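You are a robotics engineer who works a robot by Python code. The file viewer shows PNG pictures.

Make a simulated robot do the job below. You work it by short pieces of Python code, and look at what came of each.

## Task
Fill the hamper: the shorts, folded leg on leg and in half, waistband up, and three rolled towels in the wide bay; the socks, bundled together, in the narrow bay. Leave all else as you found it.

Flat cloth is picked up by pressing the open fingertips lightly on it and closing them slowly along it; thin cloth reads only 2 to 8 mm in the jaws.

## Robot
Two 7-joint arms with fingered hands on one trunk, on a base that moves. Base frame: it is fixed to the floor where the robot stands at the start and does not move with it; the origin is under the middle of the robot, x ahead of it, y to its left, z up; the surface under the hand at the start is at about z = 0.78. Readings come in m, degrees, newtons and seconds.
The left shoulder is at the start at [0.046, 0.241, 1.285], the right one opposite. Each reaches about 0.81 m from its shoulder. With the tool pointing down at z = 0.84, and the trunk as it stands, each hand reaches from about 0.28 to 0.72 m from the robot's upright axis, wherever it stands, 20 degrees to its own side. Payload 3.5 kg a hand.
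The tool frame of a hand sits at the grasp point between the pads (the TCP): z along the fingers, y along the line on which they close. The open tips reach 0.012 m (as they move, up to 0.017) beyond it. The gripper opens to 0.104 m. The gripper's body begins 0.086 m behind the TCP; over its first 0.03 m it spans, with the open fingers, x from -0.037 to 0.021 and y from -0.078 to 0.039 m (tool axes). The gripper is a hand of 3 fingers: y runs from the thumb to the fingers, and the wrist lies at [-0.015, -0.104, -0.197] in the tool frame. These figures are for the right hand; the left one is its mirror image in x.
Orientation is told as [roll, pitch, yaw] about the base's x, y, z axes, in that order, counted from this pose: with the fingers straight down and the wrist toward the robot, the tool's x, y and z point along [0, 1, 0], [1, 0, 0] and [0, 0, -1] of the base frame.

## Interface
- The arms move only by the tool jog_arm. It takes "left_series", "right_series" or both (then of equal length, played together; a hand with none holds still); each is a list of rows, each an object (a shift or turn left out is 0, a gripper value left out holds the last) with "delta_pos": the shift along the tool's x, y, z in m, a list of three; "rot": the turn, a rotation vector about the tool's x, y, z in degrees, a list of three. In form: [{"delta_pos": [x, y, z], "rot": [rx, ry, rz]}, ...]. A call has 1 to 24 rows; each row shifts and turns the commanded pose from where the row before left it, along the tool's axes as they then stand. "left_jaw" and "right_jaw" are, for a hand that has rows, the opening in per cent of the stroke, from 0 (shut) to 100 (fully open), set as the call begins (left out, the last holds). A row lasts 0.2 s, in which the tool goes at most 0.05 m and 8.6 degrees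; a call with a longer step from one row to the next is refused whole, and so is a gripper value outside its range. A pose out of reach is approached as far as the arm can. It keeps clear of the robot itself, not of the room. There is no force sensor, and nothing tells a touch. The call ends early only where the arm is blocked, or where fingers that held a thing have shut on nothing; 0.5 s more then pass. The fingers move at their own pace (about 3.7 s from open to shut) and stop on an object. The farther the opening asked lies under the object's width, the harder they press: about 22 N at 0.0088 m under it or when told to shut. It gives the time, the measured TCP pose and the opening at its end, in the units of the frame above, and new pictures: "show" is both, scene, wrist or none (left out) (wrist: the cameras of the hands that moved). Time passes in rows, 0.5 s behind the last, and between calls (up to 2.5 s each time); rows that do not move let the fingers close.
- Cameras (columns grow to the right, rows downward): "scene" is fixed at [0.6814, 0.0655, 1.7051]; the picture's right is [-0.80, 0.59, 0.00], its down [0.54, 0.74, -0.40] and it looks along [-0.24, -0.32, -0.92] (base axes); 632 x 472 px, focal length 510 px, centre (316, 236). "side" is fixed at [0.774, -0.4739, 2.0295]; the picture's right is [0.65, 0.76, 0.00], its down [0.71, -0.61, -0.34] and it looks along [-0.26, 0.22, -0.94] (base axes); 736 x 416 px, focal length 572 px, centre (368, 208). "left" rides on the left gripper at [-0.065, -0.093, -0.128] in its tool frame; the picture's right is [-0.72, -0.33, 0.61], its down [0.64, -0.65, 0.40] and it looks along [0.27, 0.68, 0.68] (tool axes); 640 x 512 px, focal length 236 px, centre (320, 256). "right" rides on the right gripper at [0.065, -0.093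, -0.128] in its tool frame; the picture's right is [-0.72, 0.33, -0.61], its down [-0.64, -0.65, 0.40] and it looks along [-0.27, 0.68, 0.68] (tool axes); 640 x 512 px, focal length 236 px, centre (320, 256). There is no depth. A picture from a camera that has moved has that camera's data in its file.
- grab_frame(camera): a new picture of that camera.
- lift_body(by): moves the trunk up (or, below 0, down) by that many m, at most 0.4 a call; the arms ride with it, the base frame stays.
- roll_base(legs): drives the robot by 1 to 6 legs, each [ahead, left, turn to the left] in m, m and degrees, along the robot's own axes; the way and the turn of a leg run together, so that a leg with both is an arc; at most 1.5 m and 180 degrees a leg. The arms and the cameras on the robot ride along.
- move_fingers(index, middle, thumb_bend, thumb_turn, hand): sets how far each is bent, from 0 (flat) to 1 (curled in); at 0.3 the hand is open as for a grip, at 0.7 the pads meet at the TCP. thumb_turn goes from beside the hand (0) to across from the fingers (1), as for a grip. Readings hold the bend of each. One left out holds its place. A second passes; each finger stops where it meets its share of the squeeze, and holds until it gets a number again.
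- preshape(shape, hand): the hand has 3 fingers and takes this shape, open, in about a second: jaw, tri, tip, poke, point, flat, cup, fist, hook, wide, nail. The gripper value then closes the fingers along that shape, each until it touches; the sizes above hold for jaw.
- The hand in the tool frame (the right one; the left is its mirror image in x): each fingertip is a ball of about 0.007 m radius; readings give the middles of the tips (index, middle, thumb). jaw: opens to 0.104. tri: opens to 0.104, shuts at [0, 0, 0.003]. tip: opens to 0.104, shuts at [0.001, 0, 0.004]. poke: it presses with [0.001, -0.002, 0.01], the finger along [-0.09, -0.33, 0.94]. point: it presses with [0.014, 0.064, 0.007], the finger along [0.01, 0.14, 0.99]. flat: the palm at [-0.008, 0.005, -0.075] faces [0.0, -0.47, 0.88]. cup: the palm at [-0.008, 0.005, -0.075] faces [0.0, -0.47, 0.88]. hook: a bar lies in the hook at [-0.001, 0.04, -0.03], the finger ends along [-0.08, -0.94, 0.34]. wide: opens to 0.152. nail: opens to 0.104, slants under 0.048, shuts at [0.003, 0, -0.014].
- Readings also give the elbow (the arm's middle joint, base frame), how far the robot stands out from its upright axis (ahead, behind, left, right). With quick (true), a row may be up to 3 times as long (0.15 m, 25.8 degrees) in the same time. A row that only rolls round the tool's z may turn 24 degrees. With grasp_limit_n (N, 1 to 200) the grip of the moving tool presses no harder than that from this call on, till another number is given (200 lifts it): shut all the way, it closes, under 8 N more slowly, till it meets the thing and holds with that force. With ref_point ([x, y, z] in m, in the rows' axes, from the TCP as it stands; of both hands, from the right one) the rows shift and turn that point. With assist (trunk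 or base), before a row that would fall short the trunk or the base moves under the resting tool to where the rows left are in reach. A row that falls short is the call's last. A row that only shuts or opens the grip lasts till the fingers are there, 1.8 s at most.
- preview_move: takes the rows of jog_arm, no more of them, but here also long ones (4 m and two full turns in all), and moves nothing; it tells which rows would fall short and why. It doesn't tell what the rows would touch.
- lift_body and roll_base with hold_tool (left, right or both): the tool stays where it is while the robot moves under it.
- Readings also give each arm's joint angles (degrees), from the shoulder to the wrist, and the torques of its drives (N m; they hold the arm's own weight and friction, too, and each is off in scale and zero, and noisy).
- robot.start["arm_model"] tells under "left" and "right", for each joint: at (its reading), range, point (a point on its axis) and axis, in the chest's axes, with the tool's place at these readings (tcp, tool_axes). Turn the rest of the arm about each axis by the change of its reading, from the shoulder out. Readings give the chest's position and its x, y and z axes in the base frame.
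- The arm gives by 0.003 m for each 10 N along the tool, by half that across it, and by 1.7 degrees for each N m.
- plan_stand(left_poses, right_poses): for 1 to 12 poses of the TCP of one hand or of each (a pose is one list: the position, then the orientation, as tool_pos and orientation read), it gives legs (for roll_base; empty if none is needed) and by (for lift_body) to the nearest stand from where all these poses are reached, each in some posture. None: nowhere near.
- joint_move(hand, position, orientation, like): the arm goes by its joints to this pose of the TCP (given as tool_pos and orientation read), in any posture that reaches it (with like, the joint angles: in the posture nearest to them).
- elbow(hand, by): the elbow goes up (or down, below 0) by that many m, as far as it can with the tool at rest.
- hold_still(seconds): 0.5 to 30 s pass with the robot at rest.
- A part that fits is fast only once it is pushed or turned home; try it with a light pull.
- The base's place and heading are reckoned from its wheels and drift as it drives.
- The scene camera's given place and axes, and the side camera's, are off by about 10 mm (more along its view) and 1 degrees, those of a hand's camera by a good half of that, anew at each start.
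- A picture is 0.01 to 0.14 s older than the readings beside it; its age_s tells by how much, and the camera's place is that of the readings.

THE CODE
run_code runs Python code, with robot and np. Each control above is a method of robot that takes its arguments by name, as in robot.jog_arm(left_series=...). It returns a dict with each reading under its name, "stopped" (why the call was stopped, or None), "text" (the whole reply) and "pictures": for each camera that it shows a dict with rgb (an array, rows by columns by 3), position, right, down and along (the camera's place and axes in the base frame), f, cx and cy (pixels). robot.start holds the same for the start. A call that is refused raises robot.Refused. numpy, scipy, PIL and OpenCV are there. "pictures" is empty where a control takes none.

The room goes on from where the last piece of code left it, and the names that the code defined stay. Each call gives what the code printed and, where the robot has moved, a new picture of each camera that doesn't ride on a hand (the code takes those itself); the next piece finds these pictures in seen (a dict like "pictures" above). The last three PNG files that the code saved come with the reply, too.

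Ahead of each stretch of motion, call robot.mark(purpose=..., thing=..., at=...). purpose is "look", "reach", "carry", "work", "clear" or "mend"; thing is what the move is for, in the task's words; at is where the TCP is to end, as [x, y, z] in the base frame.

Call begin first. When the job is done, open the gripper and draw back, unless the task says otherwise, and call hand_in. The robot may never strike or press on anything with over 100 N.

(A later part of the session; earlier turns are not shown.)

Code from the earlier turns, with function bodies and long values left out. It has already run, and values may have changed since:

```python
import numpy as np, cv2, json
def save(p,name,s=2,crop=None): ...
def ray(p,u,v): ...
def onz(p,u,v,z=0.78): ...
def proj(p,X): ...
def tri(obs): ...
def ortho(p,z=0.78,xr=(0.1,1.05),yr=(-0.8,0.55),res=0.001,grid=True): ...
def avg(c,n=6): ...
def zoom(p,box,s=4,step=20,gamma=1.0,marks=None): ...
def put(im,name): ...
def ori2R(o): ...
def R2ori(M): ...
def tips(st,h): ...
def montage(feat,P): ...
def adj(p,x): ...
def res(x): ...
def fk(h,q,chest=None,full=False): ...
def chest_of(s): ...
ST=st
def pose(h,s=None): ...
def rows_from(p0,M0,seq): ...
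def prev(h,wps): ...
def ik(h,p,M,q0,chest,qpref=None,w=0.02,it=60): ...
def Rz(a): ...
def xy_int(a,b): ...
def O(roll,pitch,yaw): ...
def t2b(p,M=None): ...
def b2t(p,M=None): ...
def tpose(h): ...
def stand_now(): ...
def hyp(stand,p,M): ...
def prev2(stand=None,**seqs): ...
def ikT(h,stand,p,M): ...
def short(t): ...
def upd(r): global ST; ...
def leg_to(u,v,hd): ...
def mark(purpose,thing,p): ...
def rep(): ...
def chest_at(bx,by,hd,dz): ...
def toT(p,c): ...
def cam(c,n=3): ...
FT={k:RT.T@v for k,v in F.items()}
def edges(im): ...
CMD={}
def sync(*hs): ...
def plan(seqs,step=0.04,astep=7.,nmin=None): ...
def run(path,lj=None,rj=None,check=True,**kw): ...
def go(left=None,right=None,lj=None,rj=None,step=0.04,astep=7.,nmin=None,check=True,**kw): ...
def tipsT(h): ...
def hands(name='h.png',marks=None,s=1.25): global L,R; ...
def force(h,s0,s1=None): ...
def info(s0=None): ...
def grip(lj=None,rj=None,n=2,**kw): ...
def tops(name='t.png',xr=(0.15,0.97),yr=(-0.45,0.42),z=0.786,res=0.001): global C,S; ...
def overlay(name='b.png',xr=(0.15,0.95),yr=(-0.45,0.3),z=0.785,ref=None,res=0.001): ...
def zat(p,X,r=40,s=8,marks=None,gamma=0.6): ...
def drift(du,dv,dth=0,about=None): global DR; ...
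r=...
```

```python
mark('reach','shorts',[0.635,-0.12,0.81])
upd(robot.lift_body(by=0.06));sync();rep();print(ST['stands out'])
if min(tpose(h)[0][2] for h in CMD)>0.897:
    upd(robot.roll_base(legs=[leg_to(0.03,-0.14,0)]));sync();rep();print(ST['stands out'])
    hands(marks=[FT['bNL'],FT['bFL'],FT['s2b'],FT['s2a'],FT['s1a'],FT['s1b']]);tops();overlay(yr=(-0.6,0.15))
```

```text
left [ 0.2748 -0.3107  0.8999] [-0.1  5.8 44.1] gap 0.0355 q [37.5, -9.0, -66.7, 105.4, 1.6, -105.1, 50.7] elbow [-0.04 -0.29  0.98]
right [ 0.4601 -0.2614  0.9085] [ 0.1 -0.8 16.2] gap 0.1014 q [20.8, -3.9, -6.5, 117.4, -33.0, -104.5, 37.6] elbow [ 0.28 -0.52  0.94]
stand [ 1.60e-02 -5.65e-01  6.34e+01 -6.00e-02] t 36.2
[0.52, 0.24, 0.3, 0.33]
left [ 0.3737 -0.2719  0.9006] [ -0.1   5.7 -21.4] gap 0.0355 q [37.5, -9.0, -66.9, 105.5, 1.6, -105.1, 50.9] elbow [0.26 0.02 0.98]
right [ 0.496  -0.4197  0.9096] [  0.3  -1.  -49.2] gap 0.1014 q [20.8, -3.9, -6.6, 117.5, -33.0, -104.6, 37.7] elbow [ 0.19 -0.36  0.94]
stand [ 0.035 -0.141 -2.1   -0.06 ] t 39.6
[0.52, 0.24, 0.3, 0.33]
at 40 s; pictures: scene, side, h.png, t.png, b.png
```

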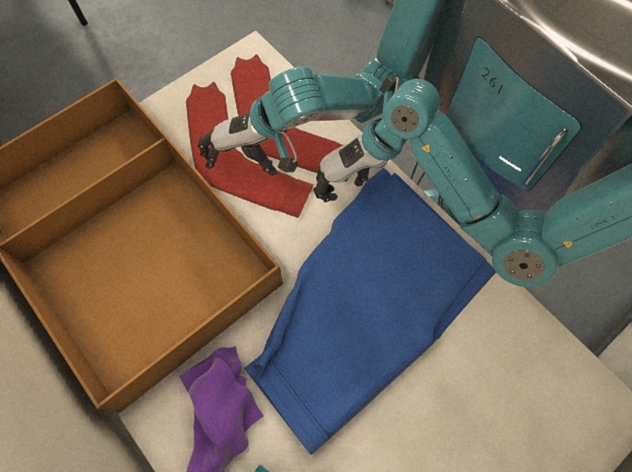

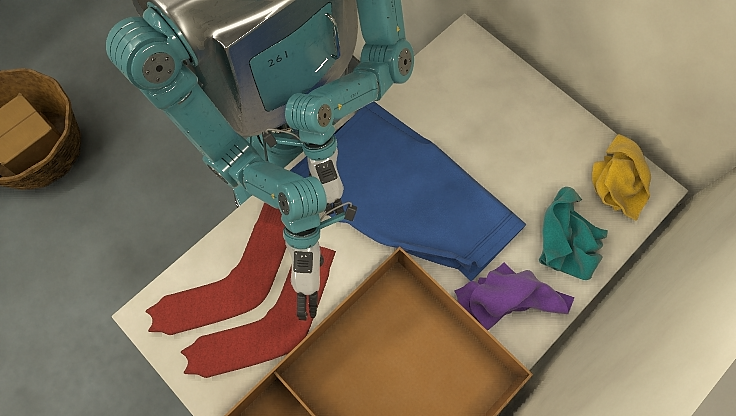

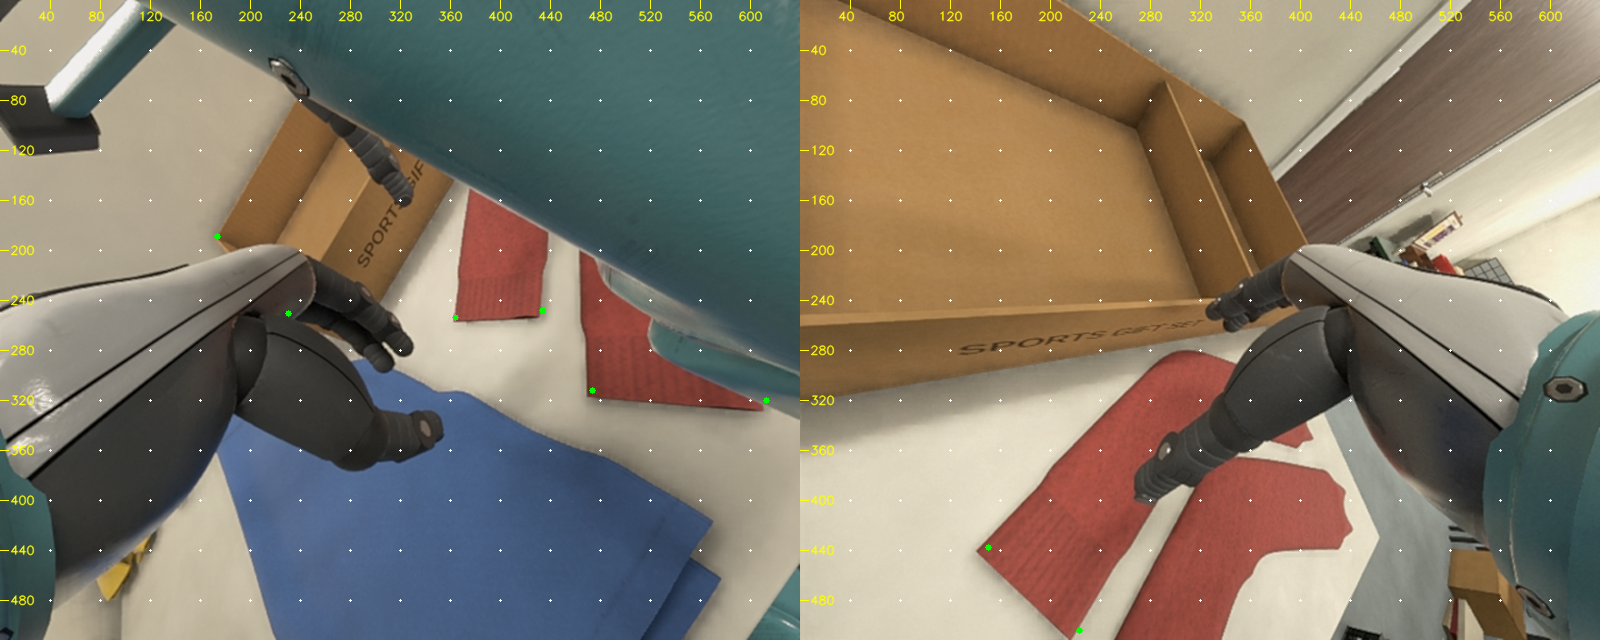

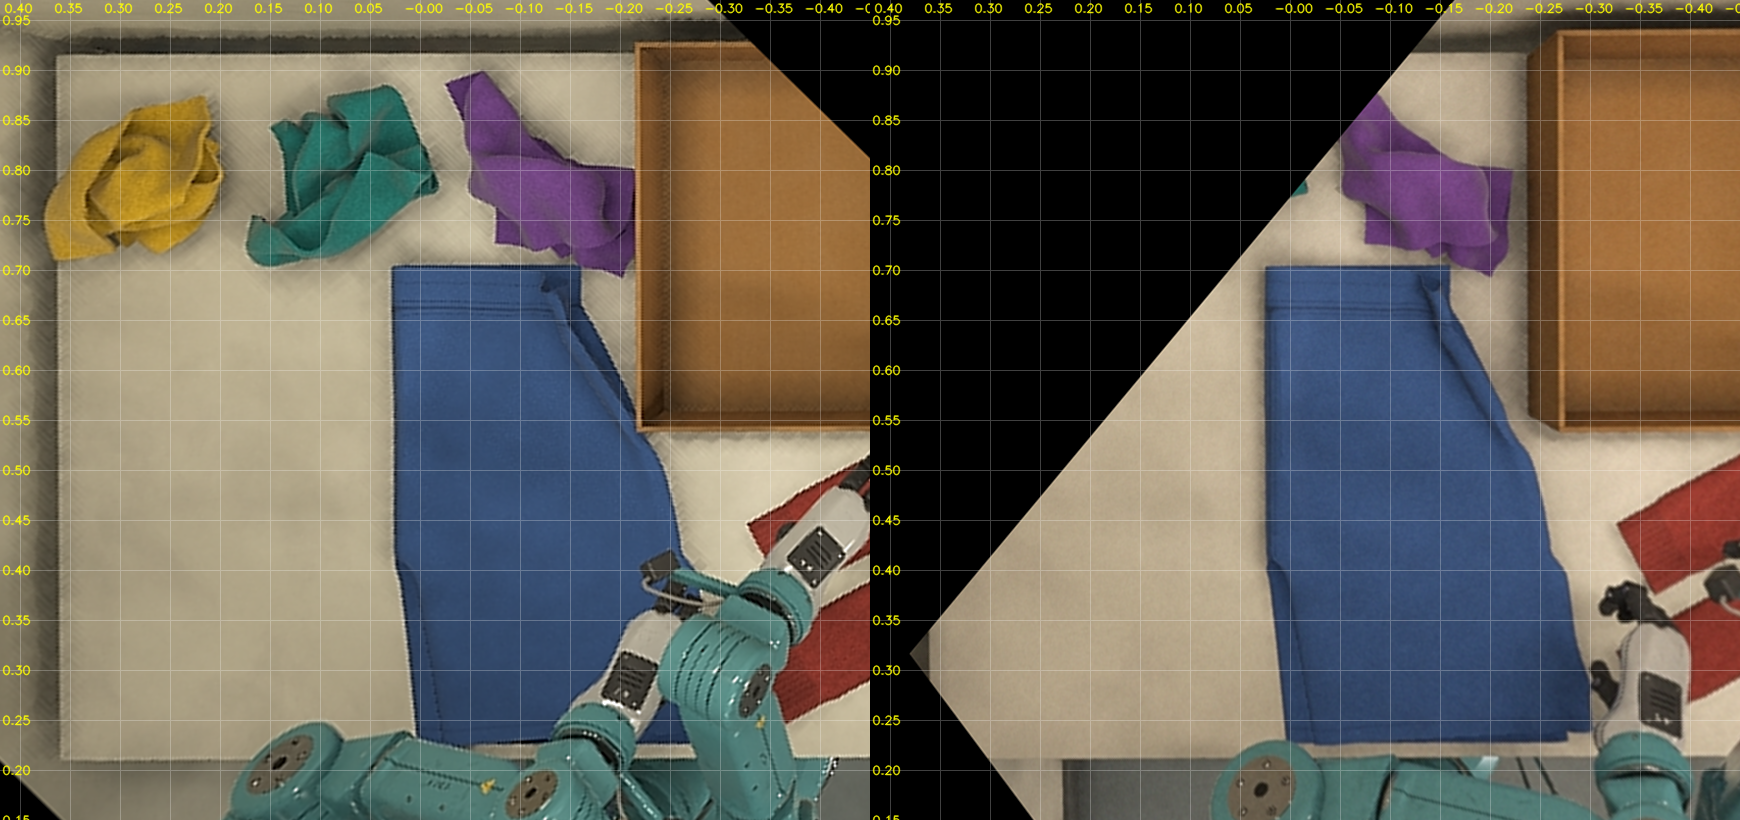

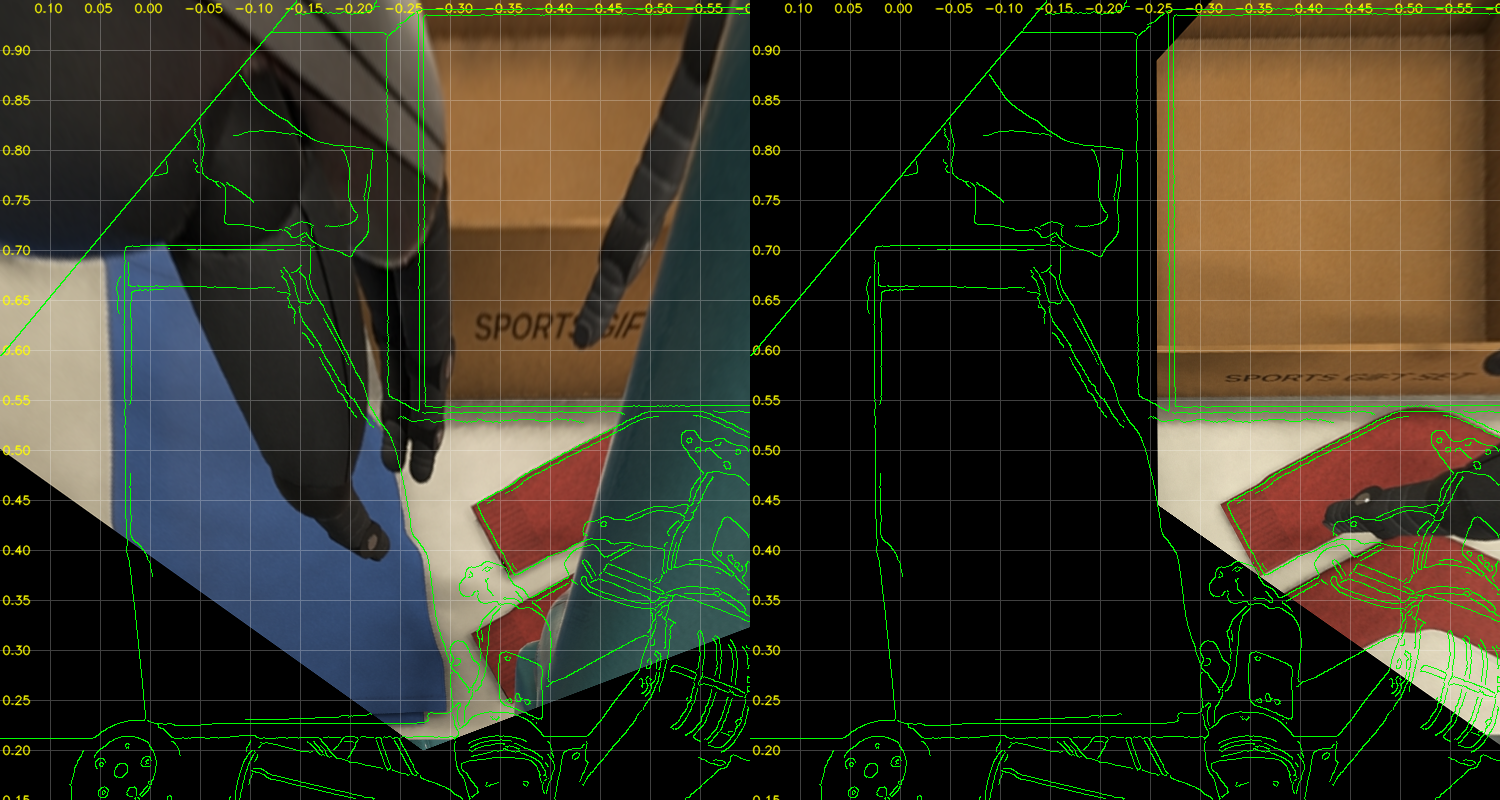

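```python
drift(0.001,-0.005)
mark('mend','shorts',[0.65,-0.195,0.802])
r=go(left=[([0.41,-0.09,0.895],O(0,2,-10)),([0.45,0.0,0.875],O(0,-1,-6)),([0.46,0.015,0.86],O(0,-2,-4))],
     right=[([0.56,-0.25,0.925],O(0,-1,-10)),([0.63,-0.13,0.86],O(0,-2,20)),([0.64,-0.118,0.806],O(0,-2,24))],lj=60,rj=50,step=0.04)
if r:
    r=go(right=[([0.643,-0.145,0.8025],O(0,-2,24)),([0.652,-0.192,0.802],O(0,-1,15))],step=0.012)
    hands();tops();rep()
```

```text
left err mm [-0.   0.4 -0.2] ang 0.4 gap 0.0618 at [0.46   0.0154 0.8598]
right err mm [-0.1 -0.3 -0.2] ang 0.2 gap 0.0516 at [ 0.6399 -0.1183  0.8058]
right err mm [ 0.1 -0.9 -0.4] ang 0.2 gap 0.0516 at [ 0.6521 -0.1929  0.8016]
left [0.46   0.0154 0.8597] [ 0.2 -1.7 -4. ] gap 0.0618 q [27.0, 42.3, -49.0, 128.4, 11.2, -83.2, 57.6] elbow [0.21 0.28 1.01]
right [ 0.6521 -0.1929  0.8016] [-0.2 -0.9 14.9] gap 0.0516 q [58.2, 5.6, -63.9, 55.7, 26.5, -51.0, 34.9] elbow [ 0.33 -0.4   1.05]
stand [ 0.036 -0.146 -2.1   -0.06 ] t 44.3
at 44 s; pictures: scene, side, h.png, t.png
```

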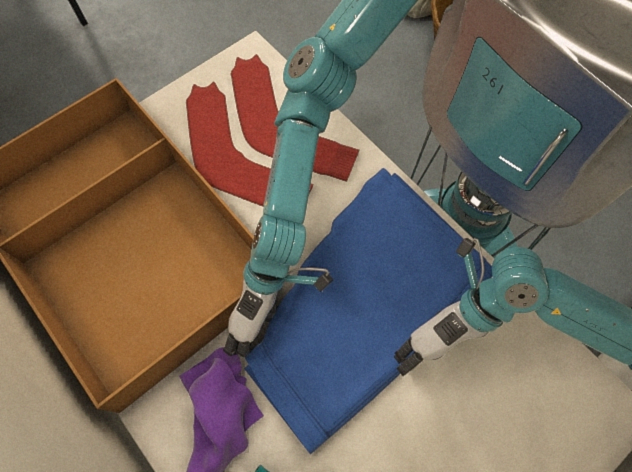

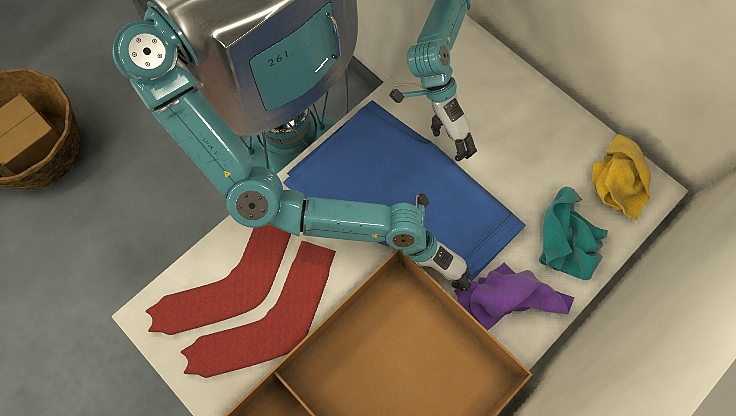

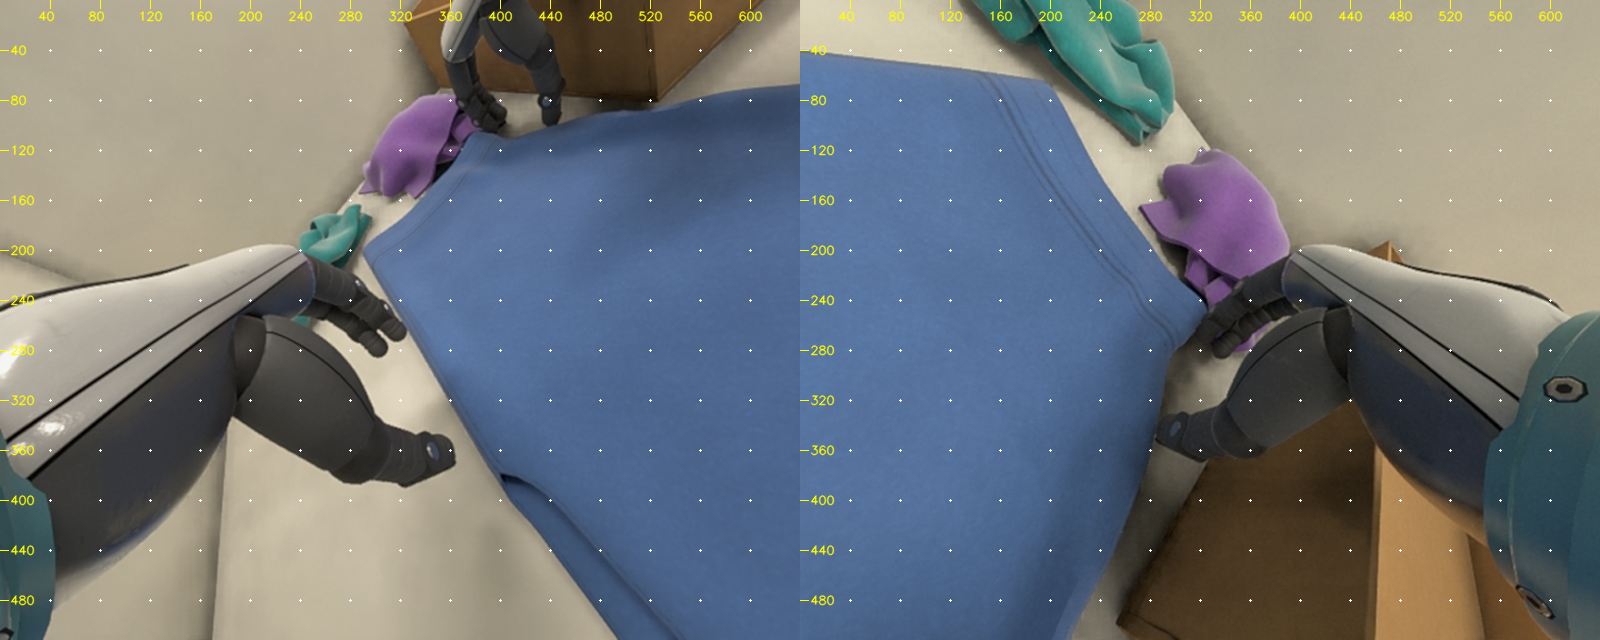

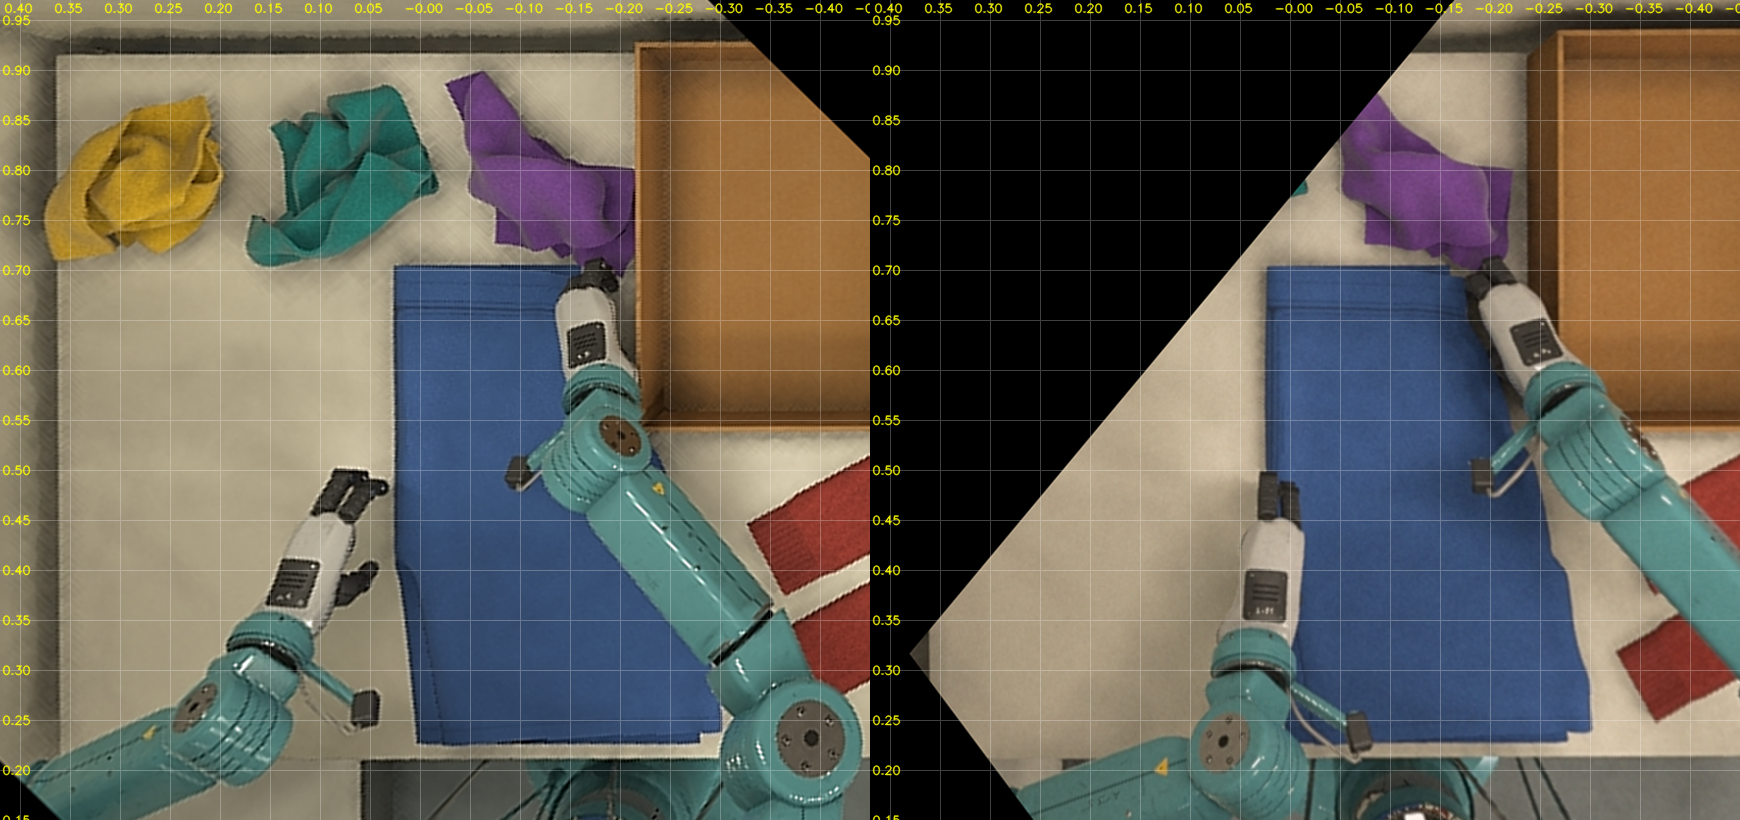

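```python
ZP=0.7915
mark('reach','shorts',[0.47,-0.205,0.794])
r=go(left=[([0.461,0.008,0.852],O(0,-2,-2)),([0.463,-0.002,0.825],O(0,-2,2))],
     right=[([0.60,-0.185,0.845],O(0,-2,10)),([0.474,-0.204,0.828],O(0,-2,2))],rj=60,step=0.04)
if r:
    sF=ST
    r=go(left=[([0.463,-0.002,ZP],O(0,-2,2))],right=[([0.470,-0.204,ZP],O(0,-2,2))],step=0.012)
    info(sF);hands()
```

```text
left err mm [-0.6  0.4  0. ] ang 0.1 gap 0.0618 at [ 0.4624 -0.0016  0.825 ]
right err mm [-0.   0.2  0.4] ang 0.2 gap 0.061 at [ 0.474  -0.2038  0.8284]
left err mm [ 0.5 -0.8  4.3] ang 0.3 gap 0.0616 at [ 0.4635 -0.0028  0.7958]
right err mm [0.6 0.5 3.9] ang 0.4 gap 0.0606 at [ 0.4706 -0.2035  0.7954]
left tips [[-0.0048, 0.0384, 0.004], [0.0113, 0.0383, 0.0039], [0.001, -0.0386, 0.0028]] bend [0.46, 0.46, 0.46, 1.0] tipz [0.7861 0.7861 0.7847] F [ 0.6 -0.9  6.7]
right tips [[0.0064, 0.0385, 0.004], [-0.0112, 0.0396, 0.0038], [0.0002, -0.0387, 0.0033]] bend [0.46, 0.46, 0.48, 1.0] tipz [0.7857 0.7859 0.7838] F [-1.  -0.7  9. ]
at 47 s; pictures: scene, side, h.png
```

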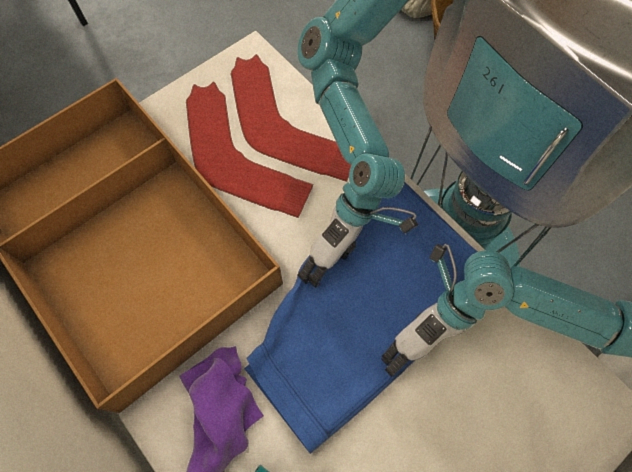

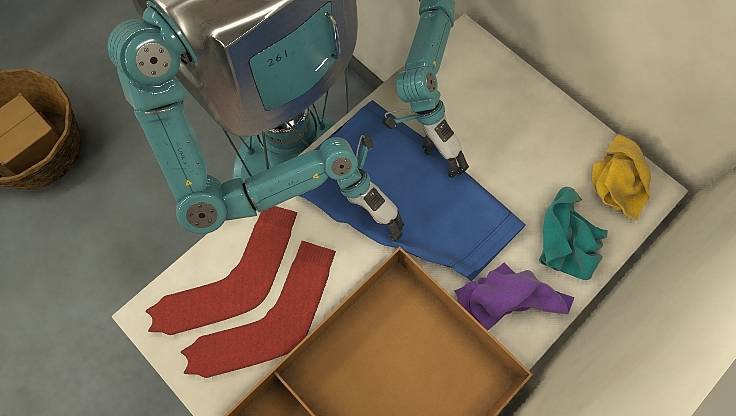

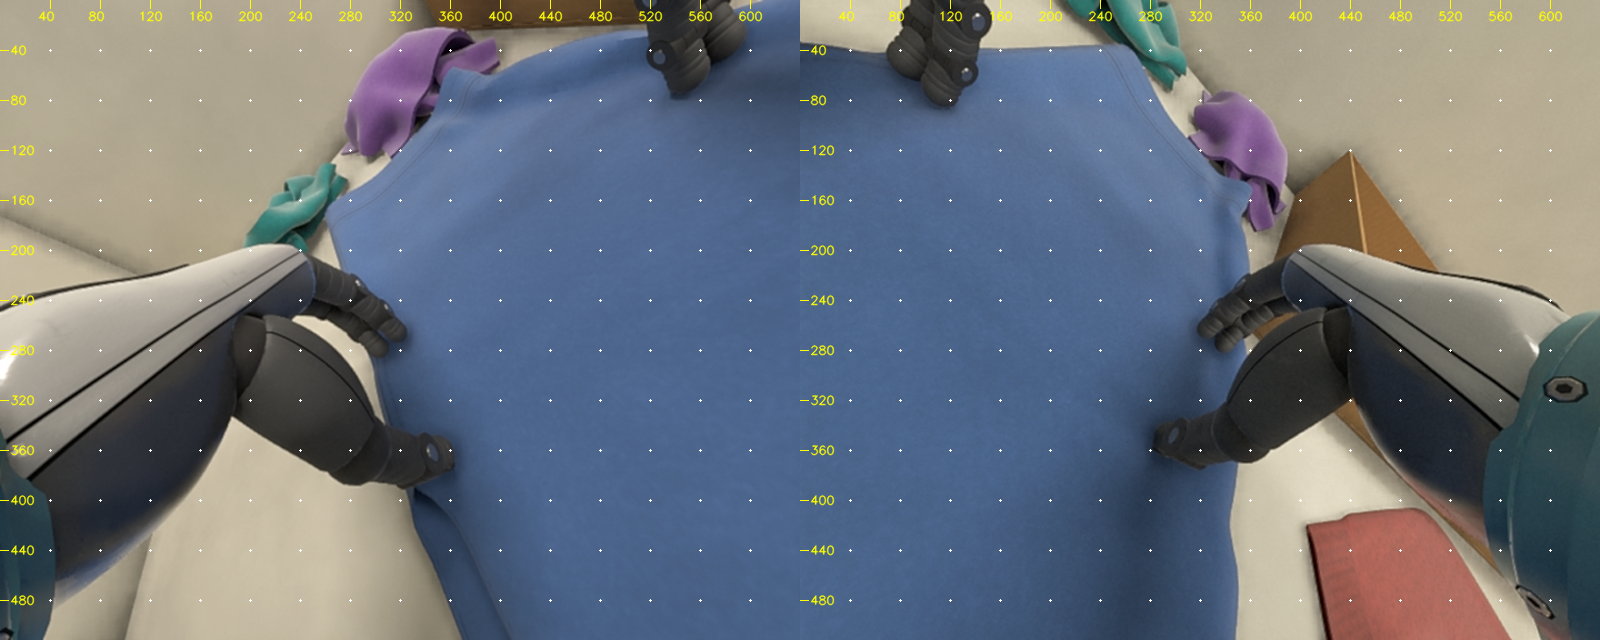

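```python
mark('work','shorts',[0.47,-0.205,0.794])
grip(0,0);info(sF);hands();tops()
```

```text
gaps 0.0014 0.0 dt 3.9 z 0.7958 0.7961
left tips [[-0.0055, -0.0002, 0.003], [0.0083, 0.0007, 0.0028], [0.0002, -0.0196, 0.0027]] bend [0.71, 0.72, 0.62, 1.0] tipz [0.7858 0.786  0.7854] F [-0.6  0.   8. ]
right tips [[0.0071, -0.0006, 0.0029], [-0.0123, 0.001, 0.004], [0.0008, -0.0174, 0.0037]] bend [0.71, 0.71, 0.62, 1.0] tipz [0.7862 0.7851 0.7847] F [-1.6  0.4 10.5]
at 51 s; pictures: scene, side, h.png, t.png
```

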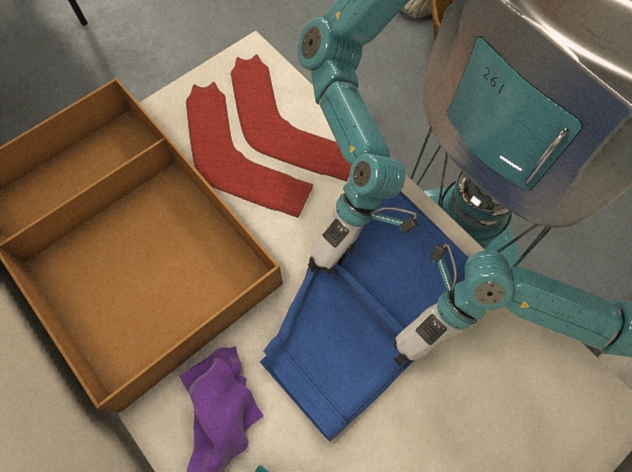

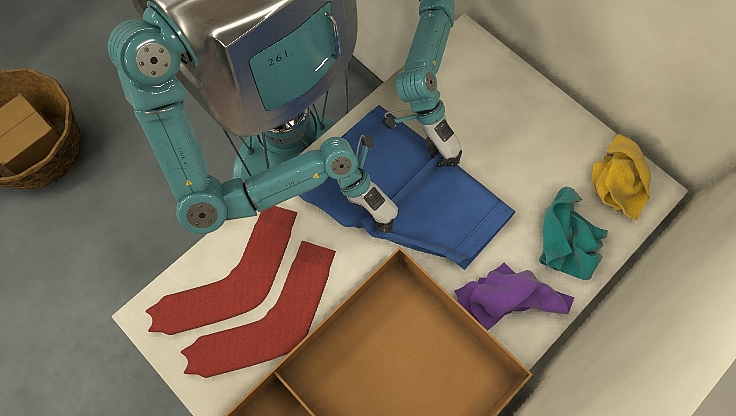

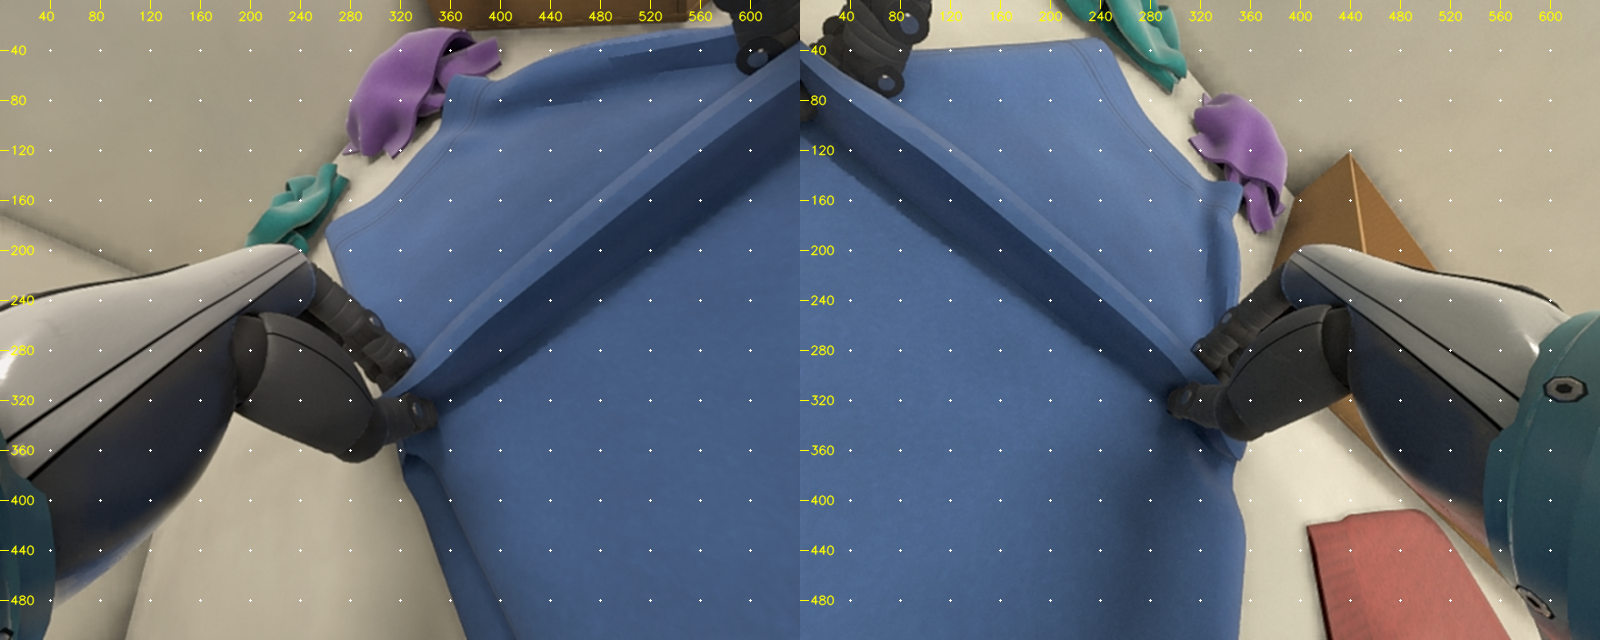

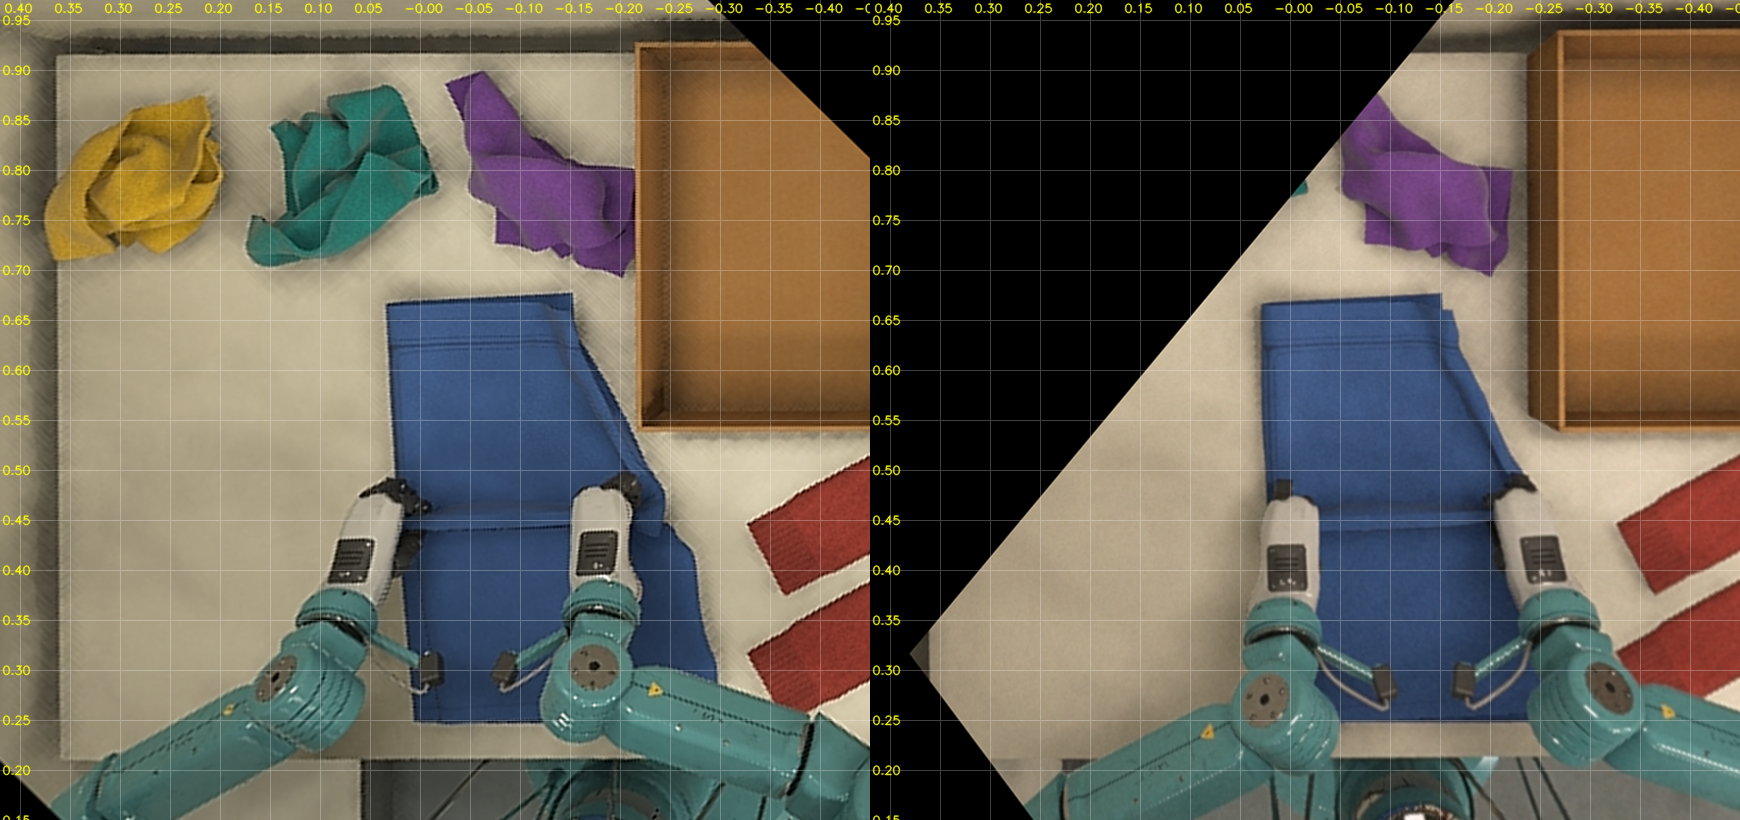

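```python
mark('work','shorts',[0.47,-0.205,0.95])
r=go(left=[([0.463,-0.002,0.83],O(0,-3,2)),([0.463,-0.004,0.94],O(0,-14,2))],right=[([0.470,-0.204,0.83],O(0,-3,2)),([0.470,-0.206,0.94],O(0,-14,2))],step=[0.015,0.03])
rep();print(ST['stands out']);hands()
```

```text
left err mm [0.1 0.1 0. ] ang 0.2 gap 0.001 at [ 0.4631 -0.0039  0.94  ]
right err mm [ 0.4 -0.5  0.2] ang 0.4 gap 0.0 at [ 0.4704 -0.2065  0.9402]
left [ 0.4631 -0.0039  0.94  ] [ -0.2 -14.    2.1] gap 0.001 q [29.4, 35.9, -49.4, 139.6, -2.8, -97.8, 60.7] elbow [0.23 0.25 0.99]
right [ 0.4704 -0.2065  0.9402] [  0.1 -13.7   2.2] gap 0.0 q [45.7, 22.1, -66.8, 127.5, -0.8, -99.9, 65.7] elbow [ 0.27 -0.48  1.01]
stand [ 0.036 -0.146 -2.1   -0.061] t 53.2
[0.47, 0.24, 0.47, 0.4]
at 54 s; pictures: scene, side, h.png
```

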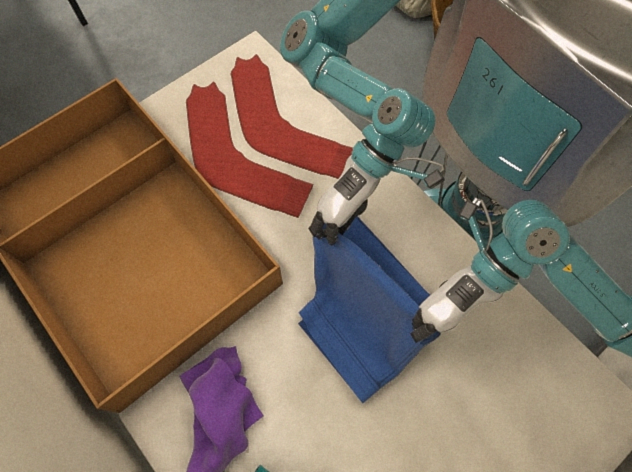

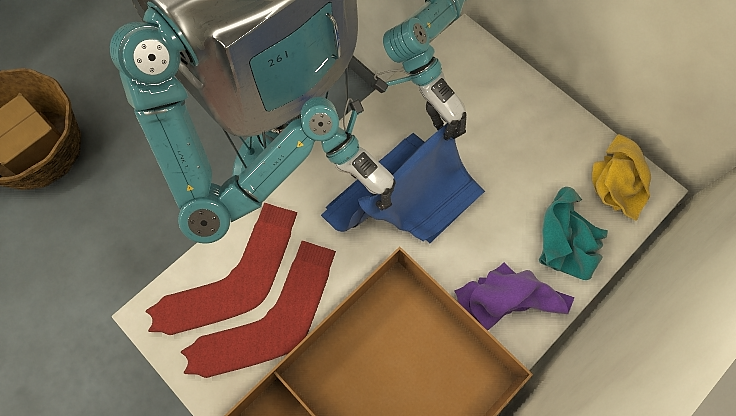

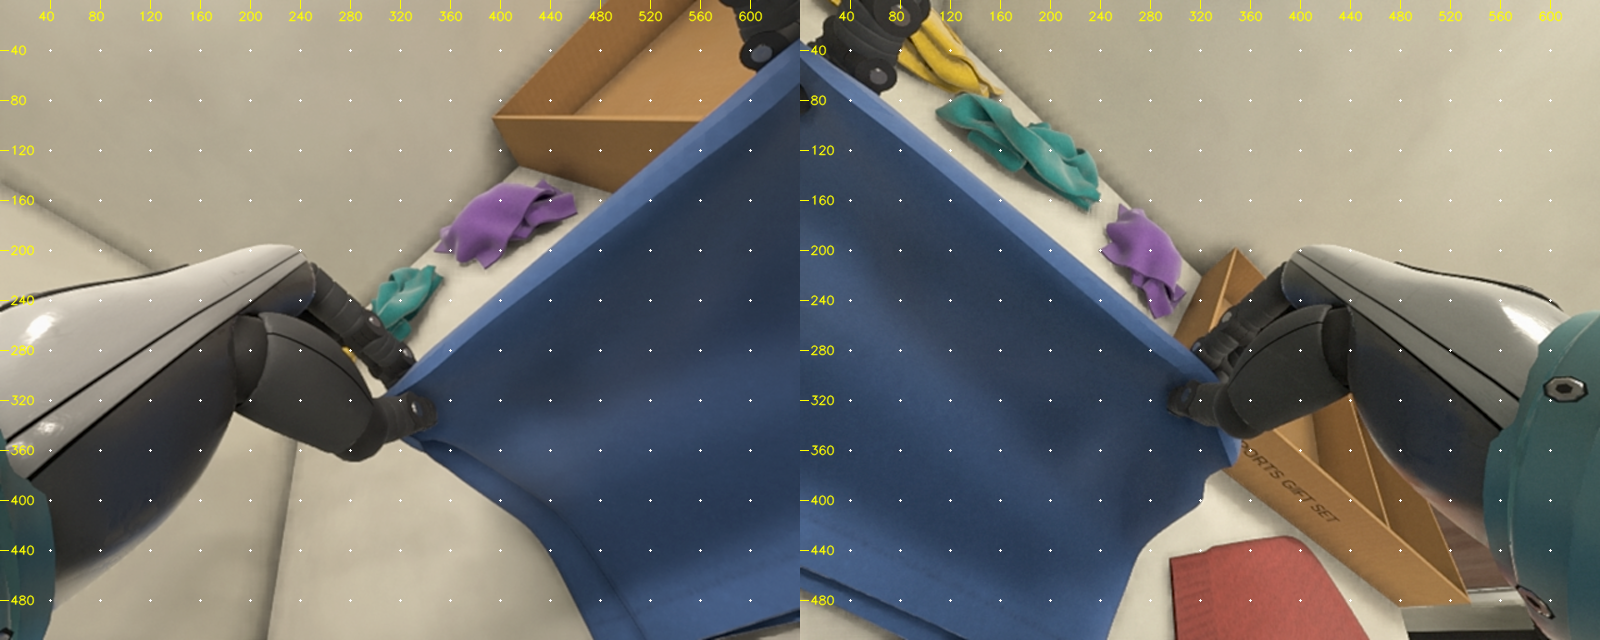

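```python
mark('carry','shorts',[0.655,-0.489,0.82])
r=go(left=[([0.475,-0.008,1.02],O(0,-24,2)),([0.62,-0.02,1.145],O(0,-38,0))],right=[([0.48,-0.21,1.02],O(0,-24,2)),([0.622,-0.222,1.145],O(0,-38,0))],step=0.035)
rep();print(ST['stands out'])
if r:
    A=stand_now()
    upd(robot.roll_base(legs=[leg_to(0.04,A[1]-0.262,A[2])]));sync();rep()
    BOX=[[0.555,-0.239,0.8795],[0.913,-0.238,0.8795],[0.561,-0.586,0.8795],[0.908,-0.586,0.8795],[0.556,-0.772,0.8795],[0.914,-0.772,0.8795]]
    hands(marks=BOX+[FT['s2b'],FT['s2a'],FT['s1a'],FT['s1b']])
```

```text
NOT RUN: left hand would fall short: row 2, 3 (row 2: joint 4 at its end (1 is at the shoulder); short by 0.023 m and 3.0 degrees; another posture of the arm reaches the last pose; with assist the robot looks for a place from which the rows are in reach)
left fingertips at the last pose, as now bent (base frame): [[0.621, 0.008, 1.142], [0.621, 0.021, 1.142], [0.606, 0.013, 1.131]]
right fingertips at the last pose, as now bent (base frame): [[0.636, -0.182, 1.142], [0.637, -0.2, 1.142], [0.622, -0.187, 1.132]]
left [ 0.4631 -0.0039  0.94  ] [ -0.2 -14.    2.1] gap 0.001 q [29.4, 35.9, -49.4, 139.6, -2.8, -97.8, 60.7] elbow [0.23 0.25 0.99]
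right [ 0.4704 -0.2065  0.9402] [  0.1 -13.7   2.2] gap 0.0 q [45.7, 22.1, -66.8, 127.5, -0.8, -99.9, 65.7] elbow [ 0.27 -0.48  1.01]
stand [ 0.036 -0.146 -2.1   -0.061] t 53.2
[0.47, 0.24, 0.47, 0.4]
at 54 s; pictures: scene, side
```

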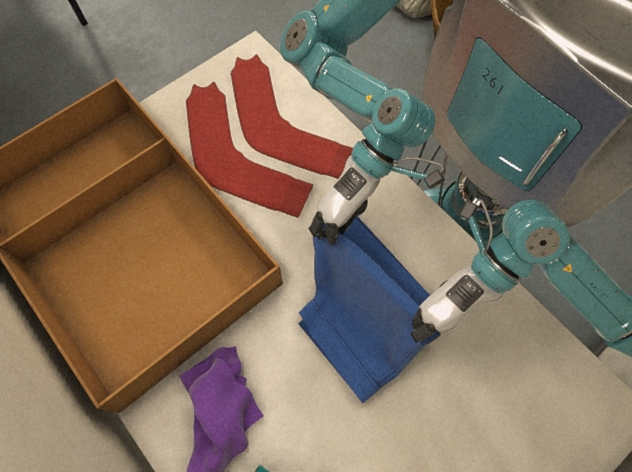

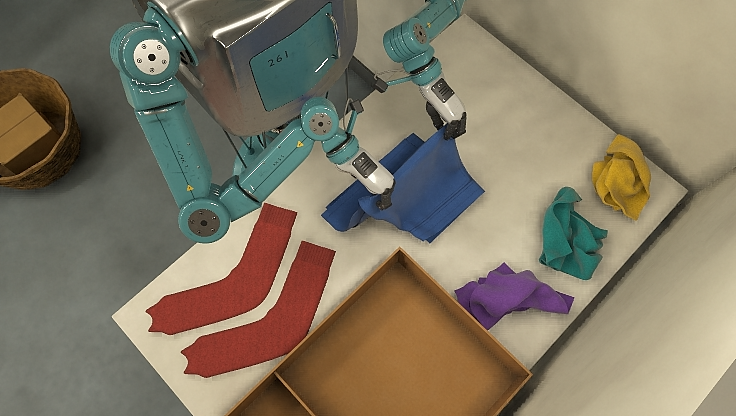

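```python
r=go(left=[([0.505,-0.008,1.025],O(0,-17,2)),([0.62,-0.02,1.145],O(0,-36,0))],right=[([0.51,-0.21,1.025],O(0,-17,2)),([0.622,-0.222,1.145],O(0,-36,0))],step=0.035)
rep();print(ST['stands out'])
BOX=[[0.555,-0.239,0.8795],[0.913,-0.238,0.8795],[0.561,-0.586,0.8795],[0.908,-0.586,0.8795],[0.556,-0.772,0.8795],[0.914,-0.772,0.8795]]
if r:
    A=stand_now()
    upd(robot.roll_base(legs=[leg_to(0.04,A[1]-0.262,A[2])]));sync();rep()
    hands(marks=BOX+[FT['s2b'],FT['s2a'],FT['s1a'],FT['s1b']])
```

```text
left err mm [ 0.7  0.4 -0.2] ang 0.1 gap 0.001 at [ 0.6207 -0.0196  1.1448]
right err mm [1.2 0.3 0.3] ang 0.3 gap 0.0 at [ 0.6232 -0.2217  1.1453]
left [ 0.6207 -0.0196  1.1448] [ -0.  -35.9  -0.1] gap 0.001 q [58.9, 26.6, -41.2, 122.0, 3.7, -90.7, 48.0] elbow [0.34 0.2  1.07]
right [ 0.6232 -0.2217  1.1453] [ -0.4 -35.9   0.3] gap 0.0 q [68.0, 17.2, -53.8, 112.7, 1.9, -90.7, 54.8] elbow [ 0.35 -0.47  1.1 ]
stand [ 0.036 -0.146 -2.1   -0.06 ] t 57.4
[0.61, 0.24, 0.43, 0.38]
left [ 0.6243 -0.2858  1.1443] [ -0.  -35.9   0.1] gap 0.001 q [58.8, 26.6, -41.2, 122.1, 3.6, -90.6, 48.1] elbow [ 0.34 -0.06  1.07]
right [ 0.6274 -0.4881  1.1444] [ -0.3 -35.9   0.5] gap 0.0 q [67.9, 17.3, -53.8, 112.9, 1.8, -90.7, 54.9] elbow [ 0.36 -0.73  1.1 ]
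stand [ 0.039 -0.41  -1.7   -0.06 ] t 59.7
at 61 s; pictures: scene, side, h.png
```

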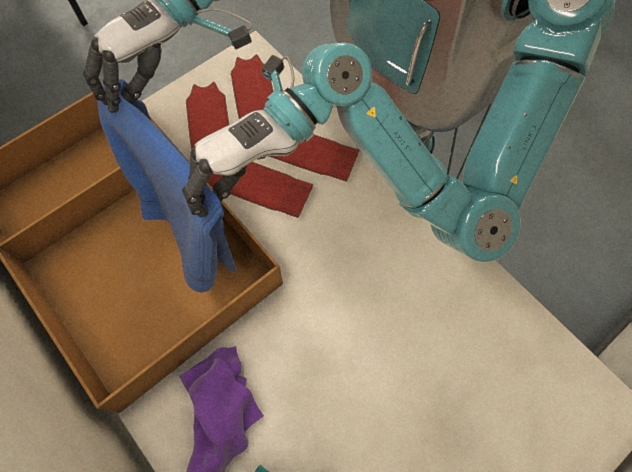

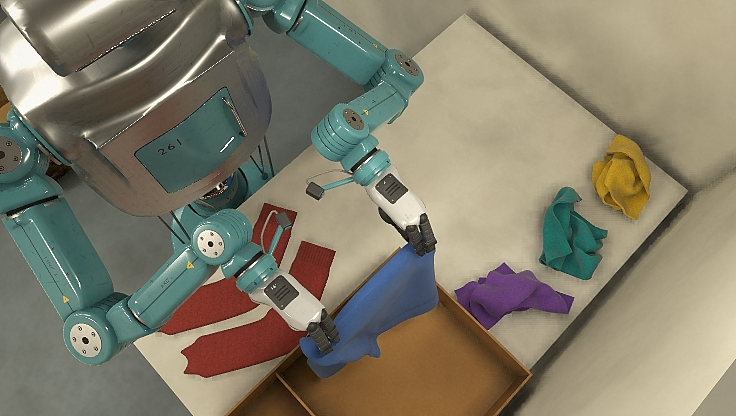

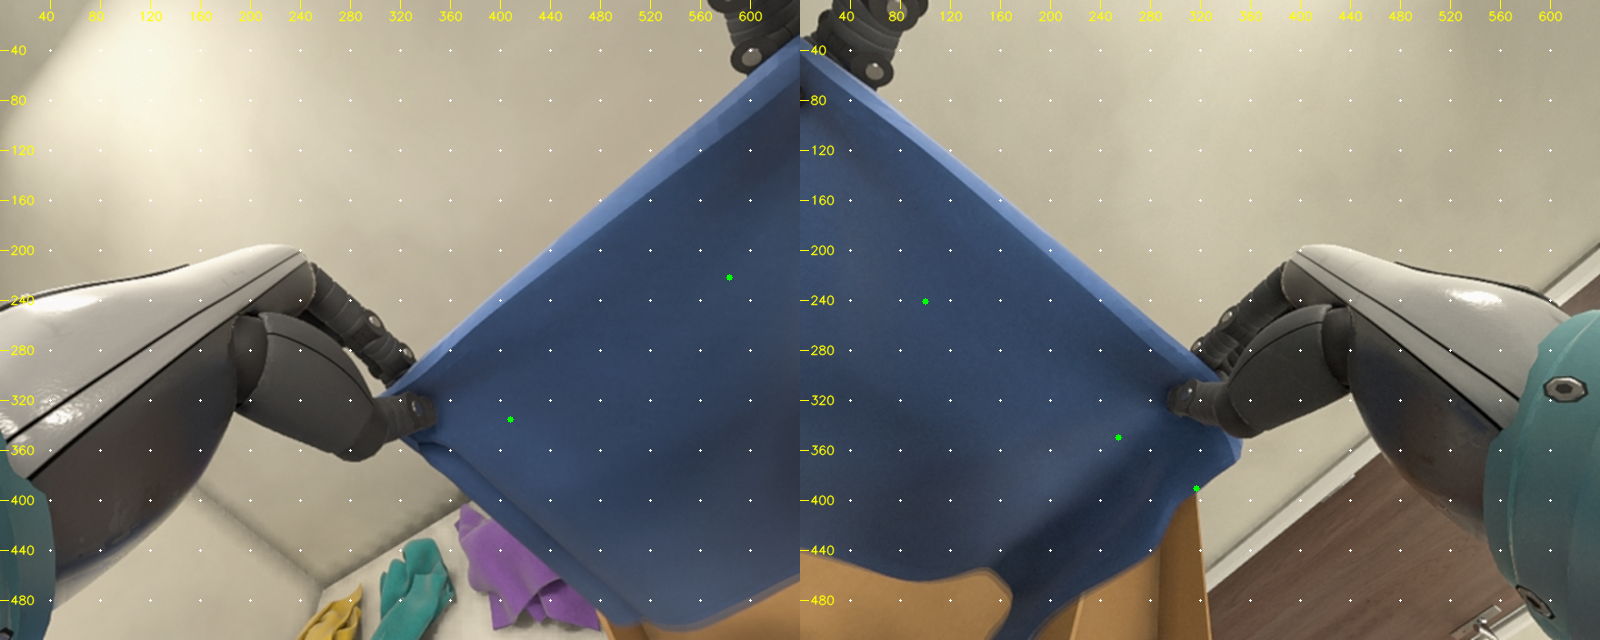

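```python
S,C=cam('side'),cam('scene')
TT=np.vstack([tipsT('left'),tipsT('right')])
put(np.hstack([zoom(C,(70,60,290,310),4,20,0.7,TT),zoom(S,(270,166,490,416),4,20,0.7,TT)]),'a.png')
```

```text
at 62 s; pictures: a.png
```

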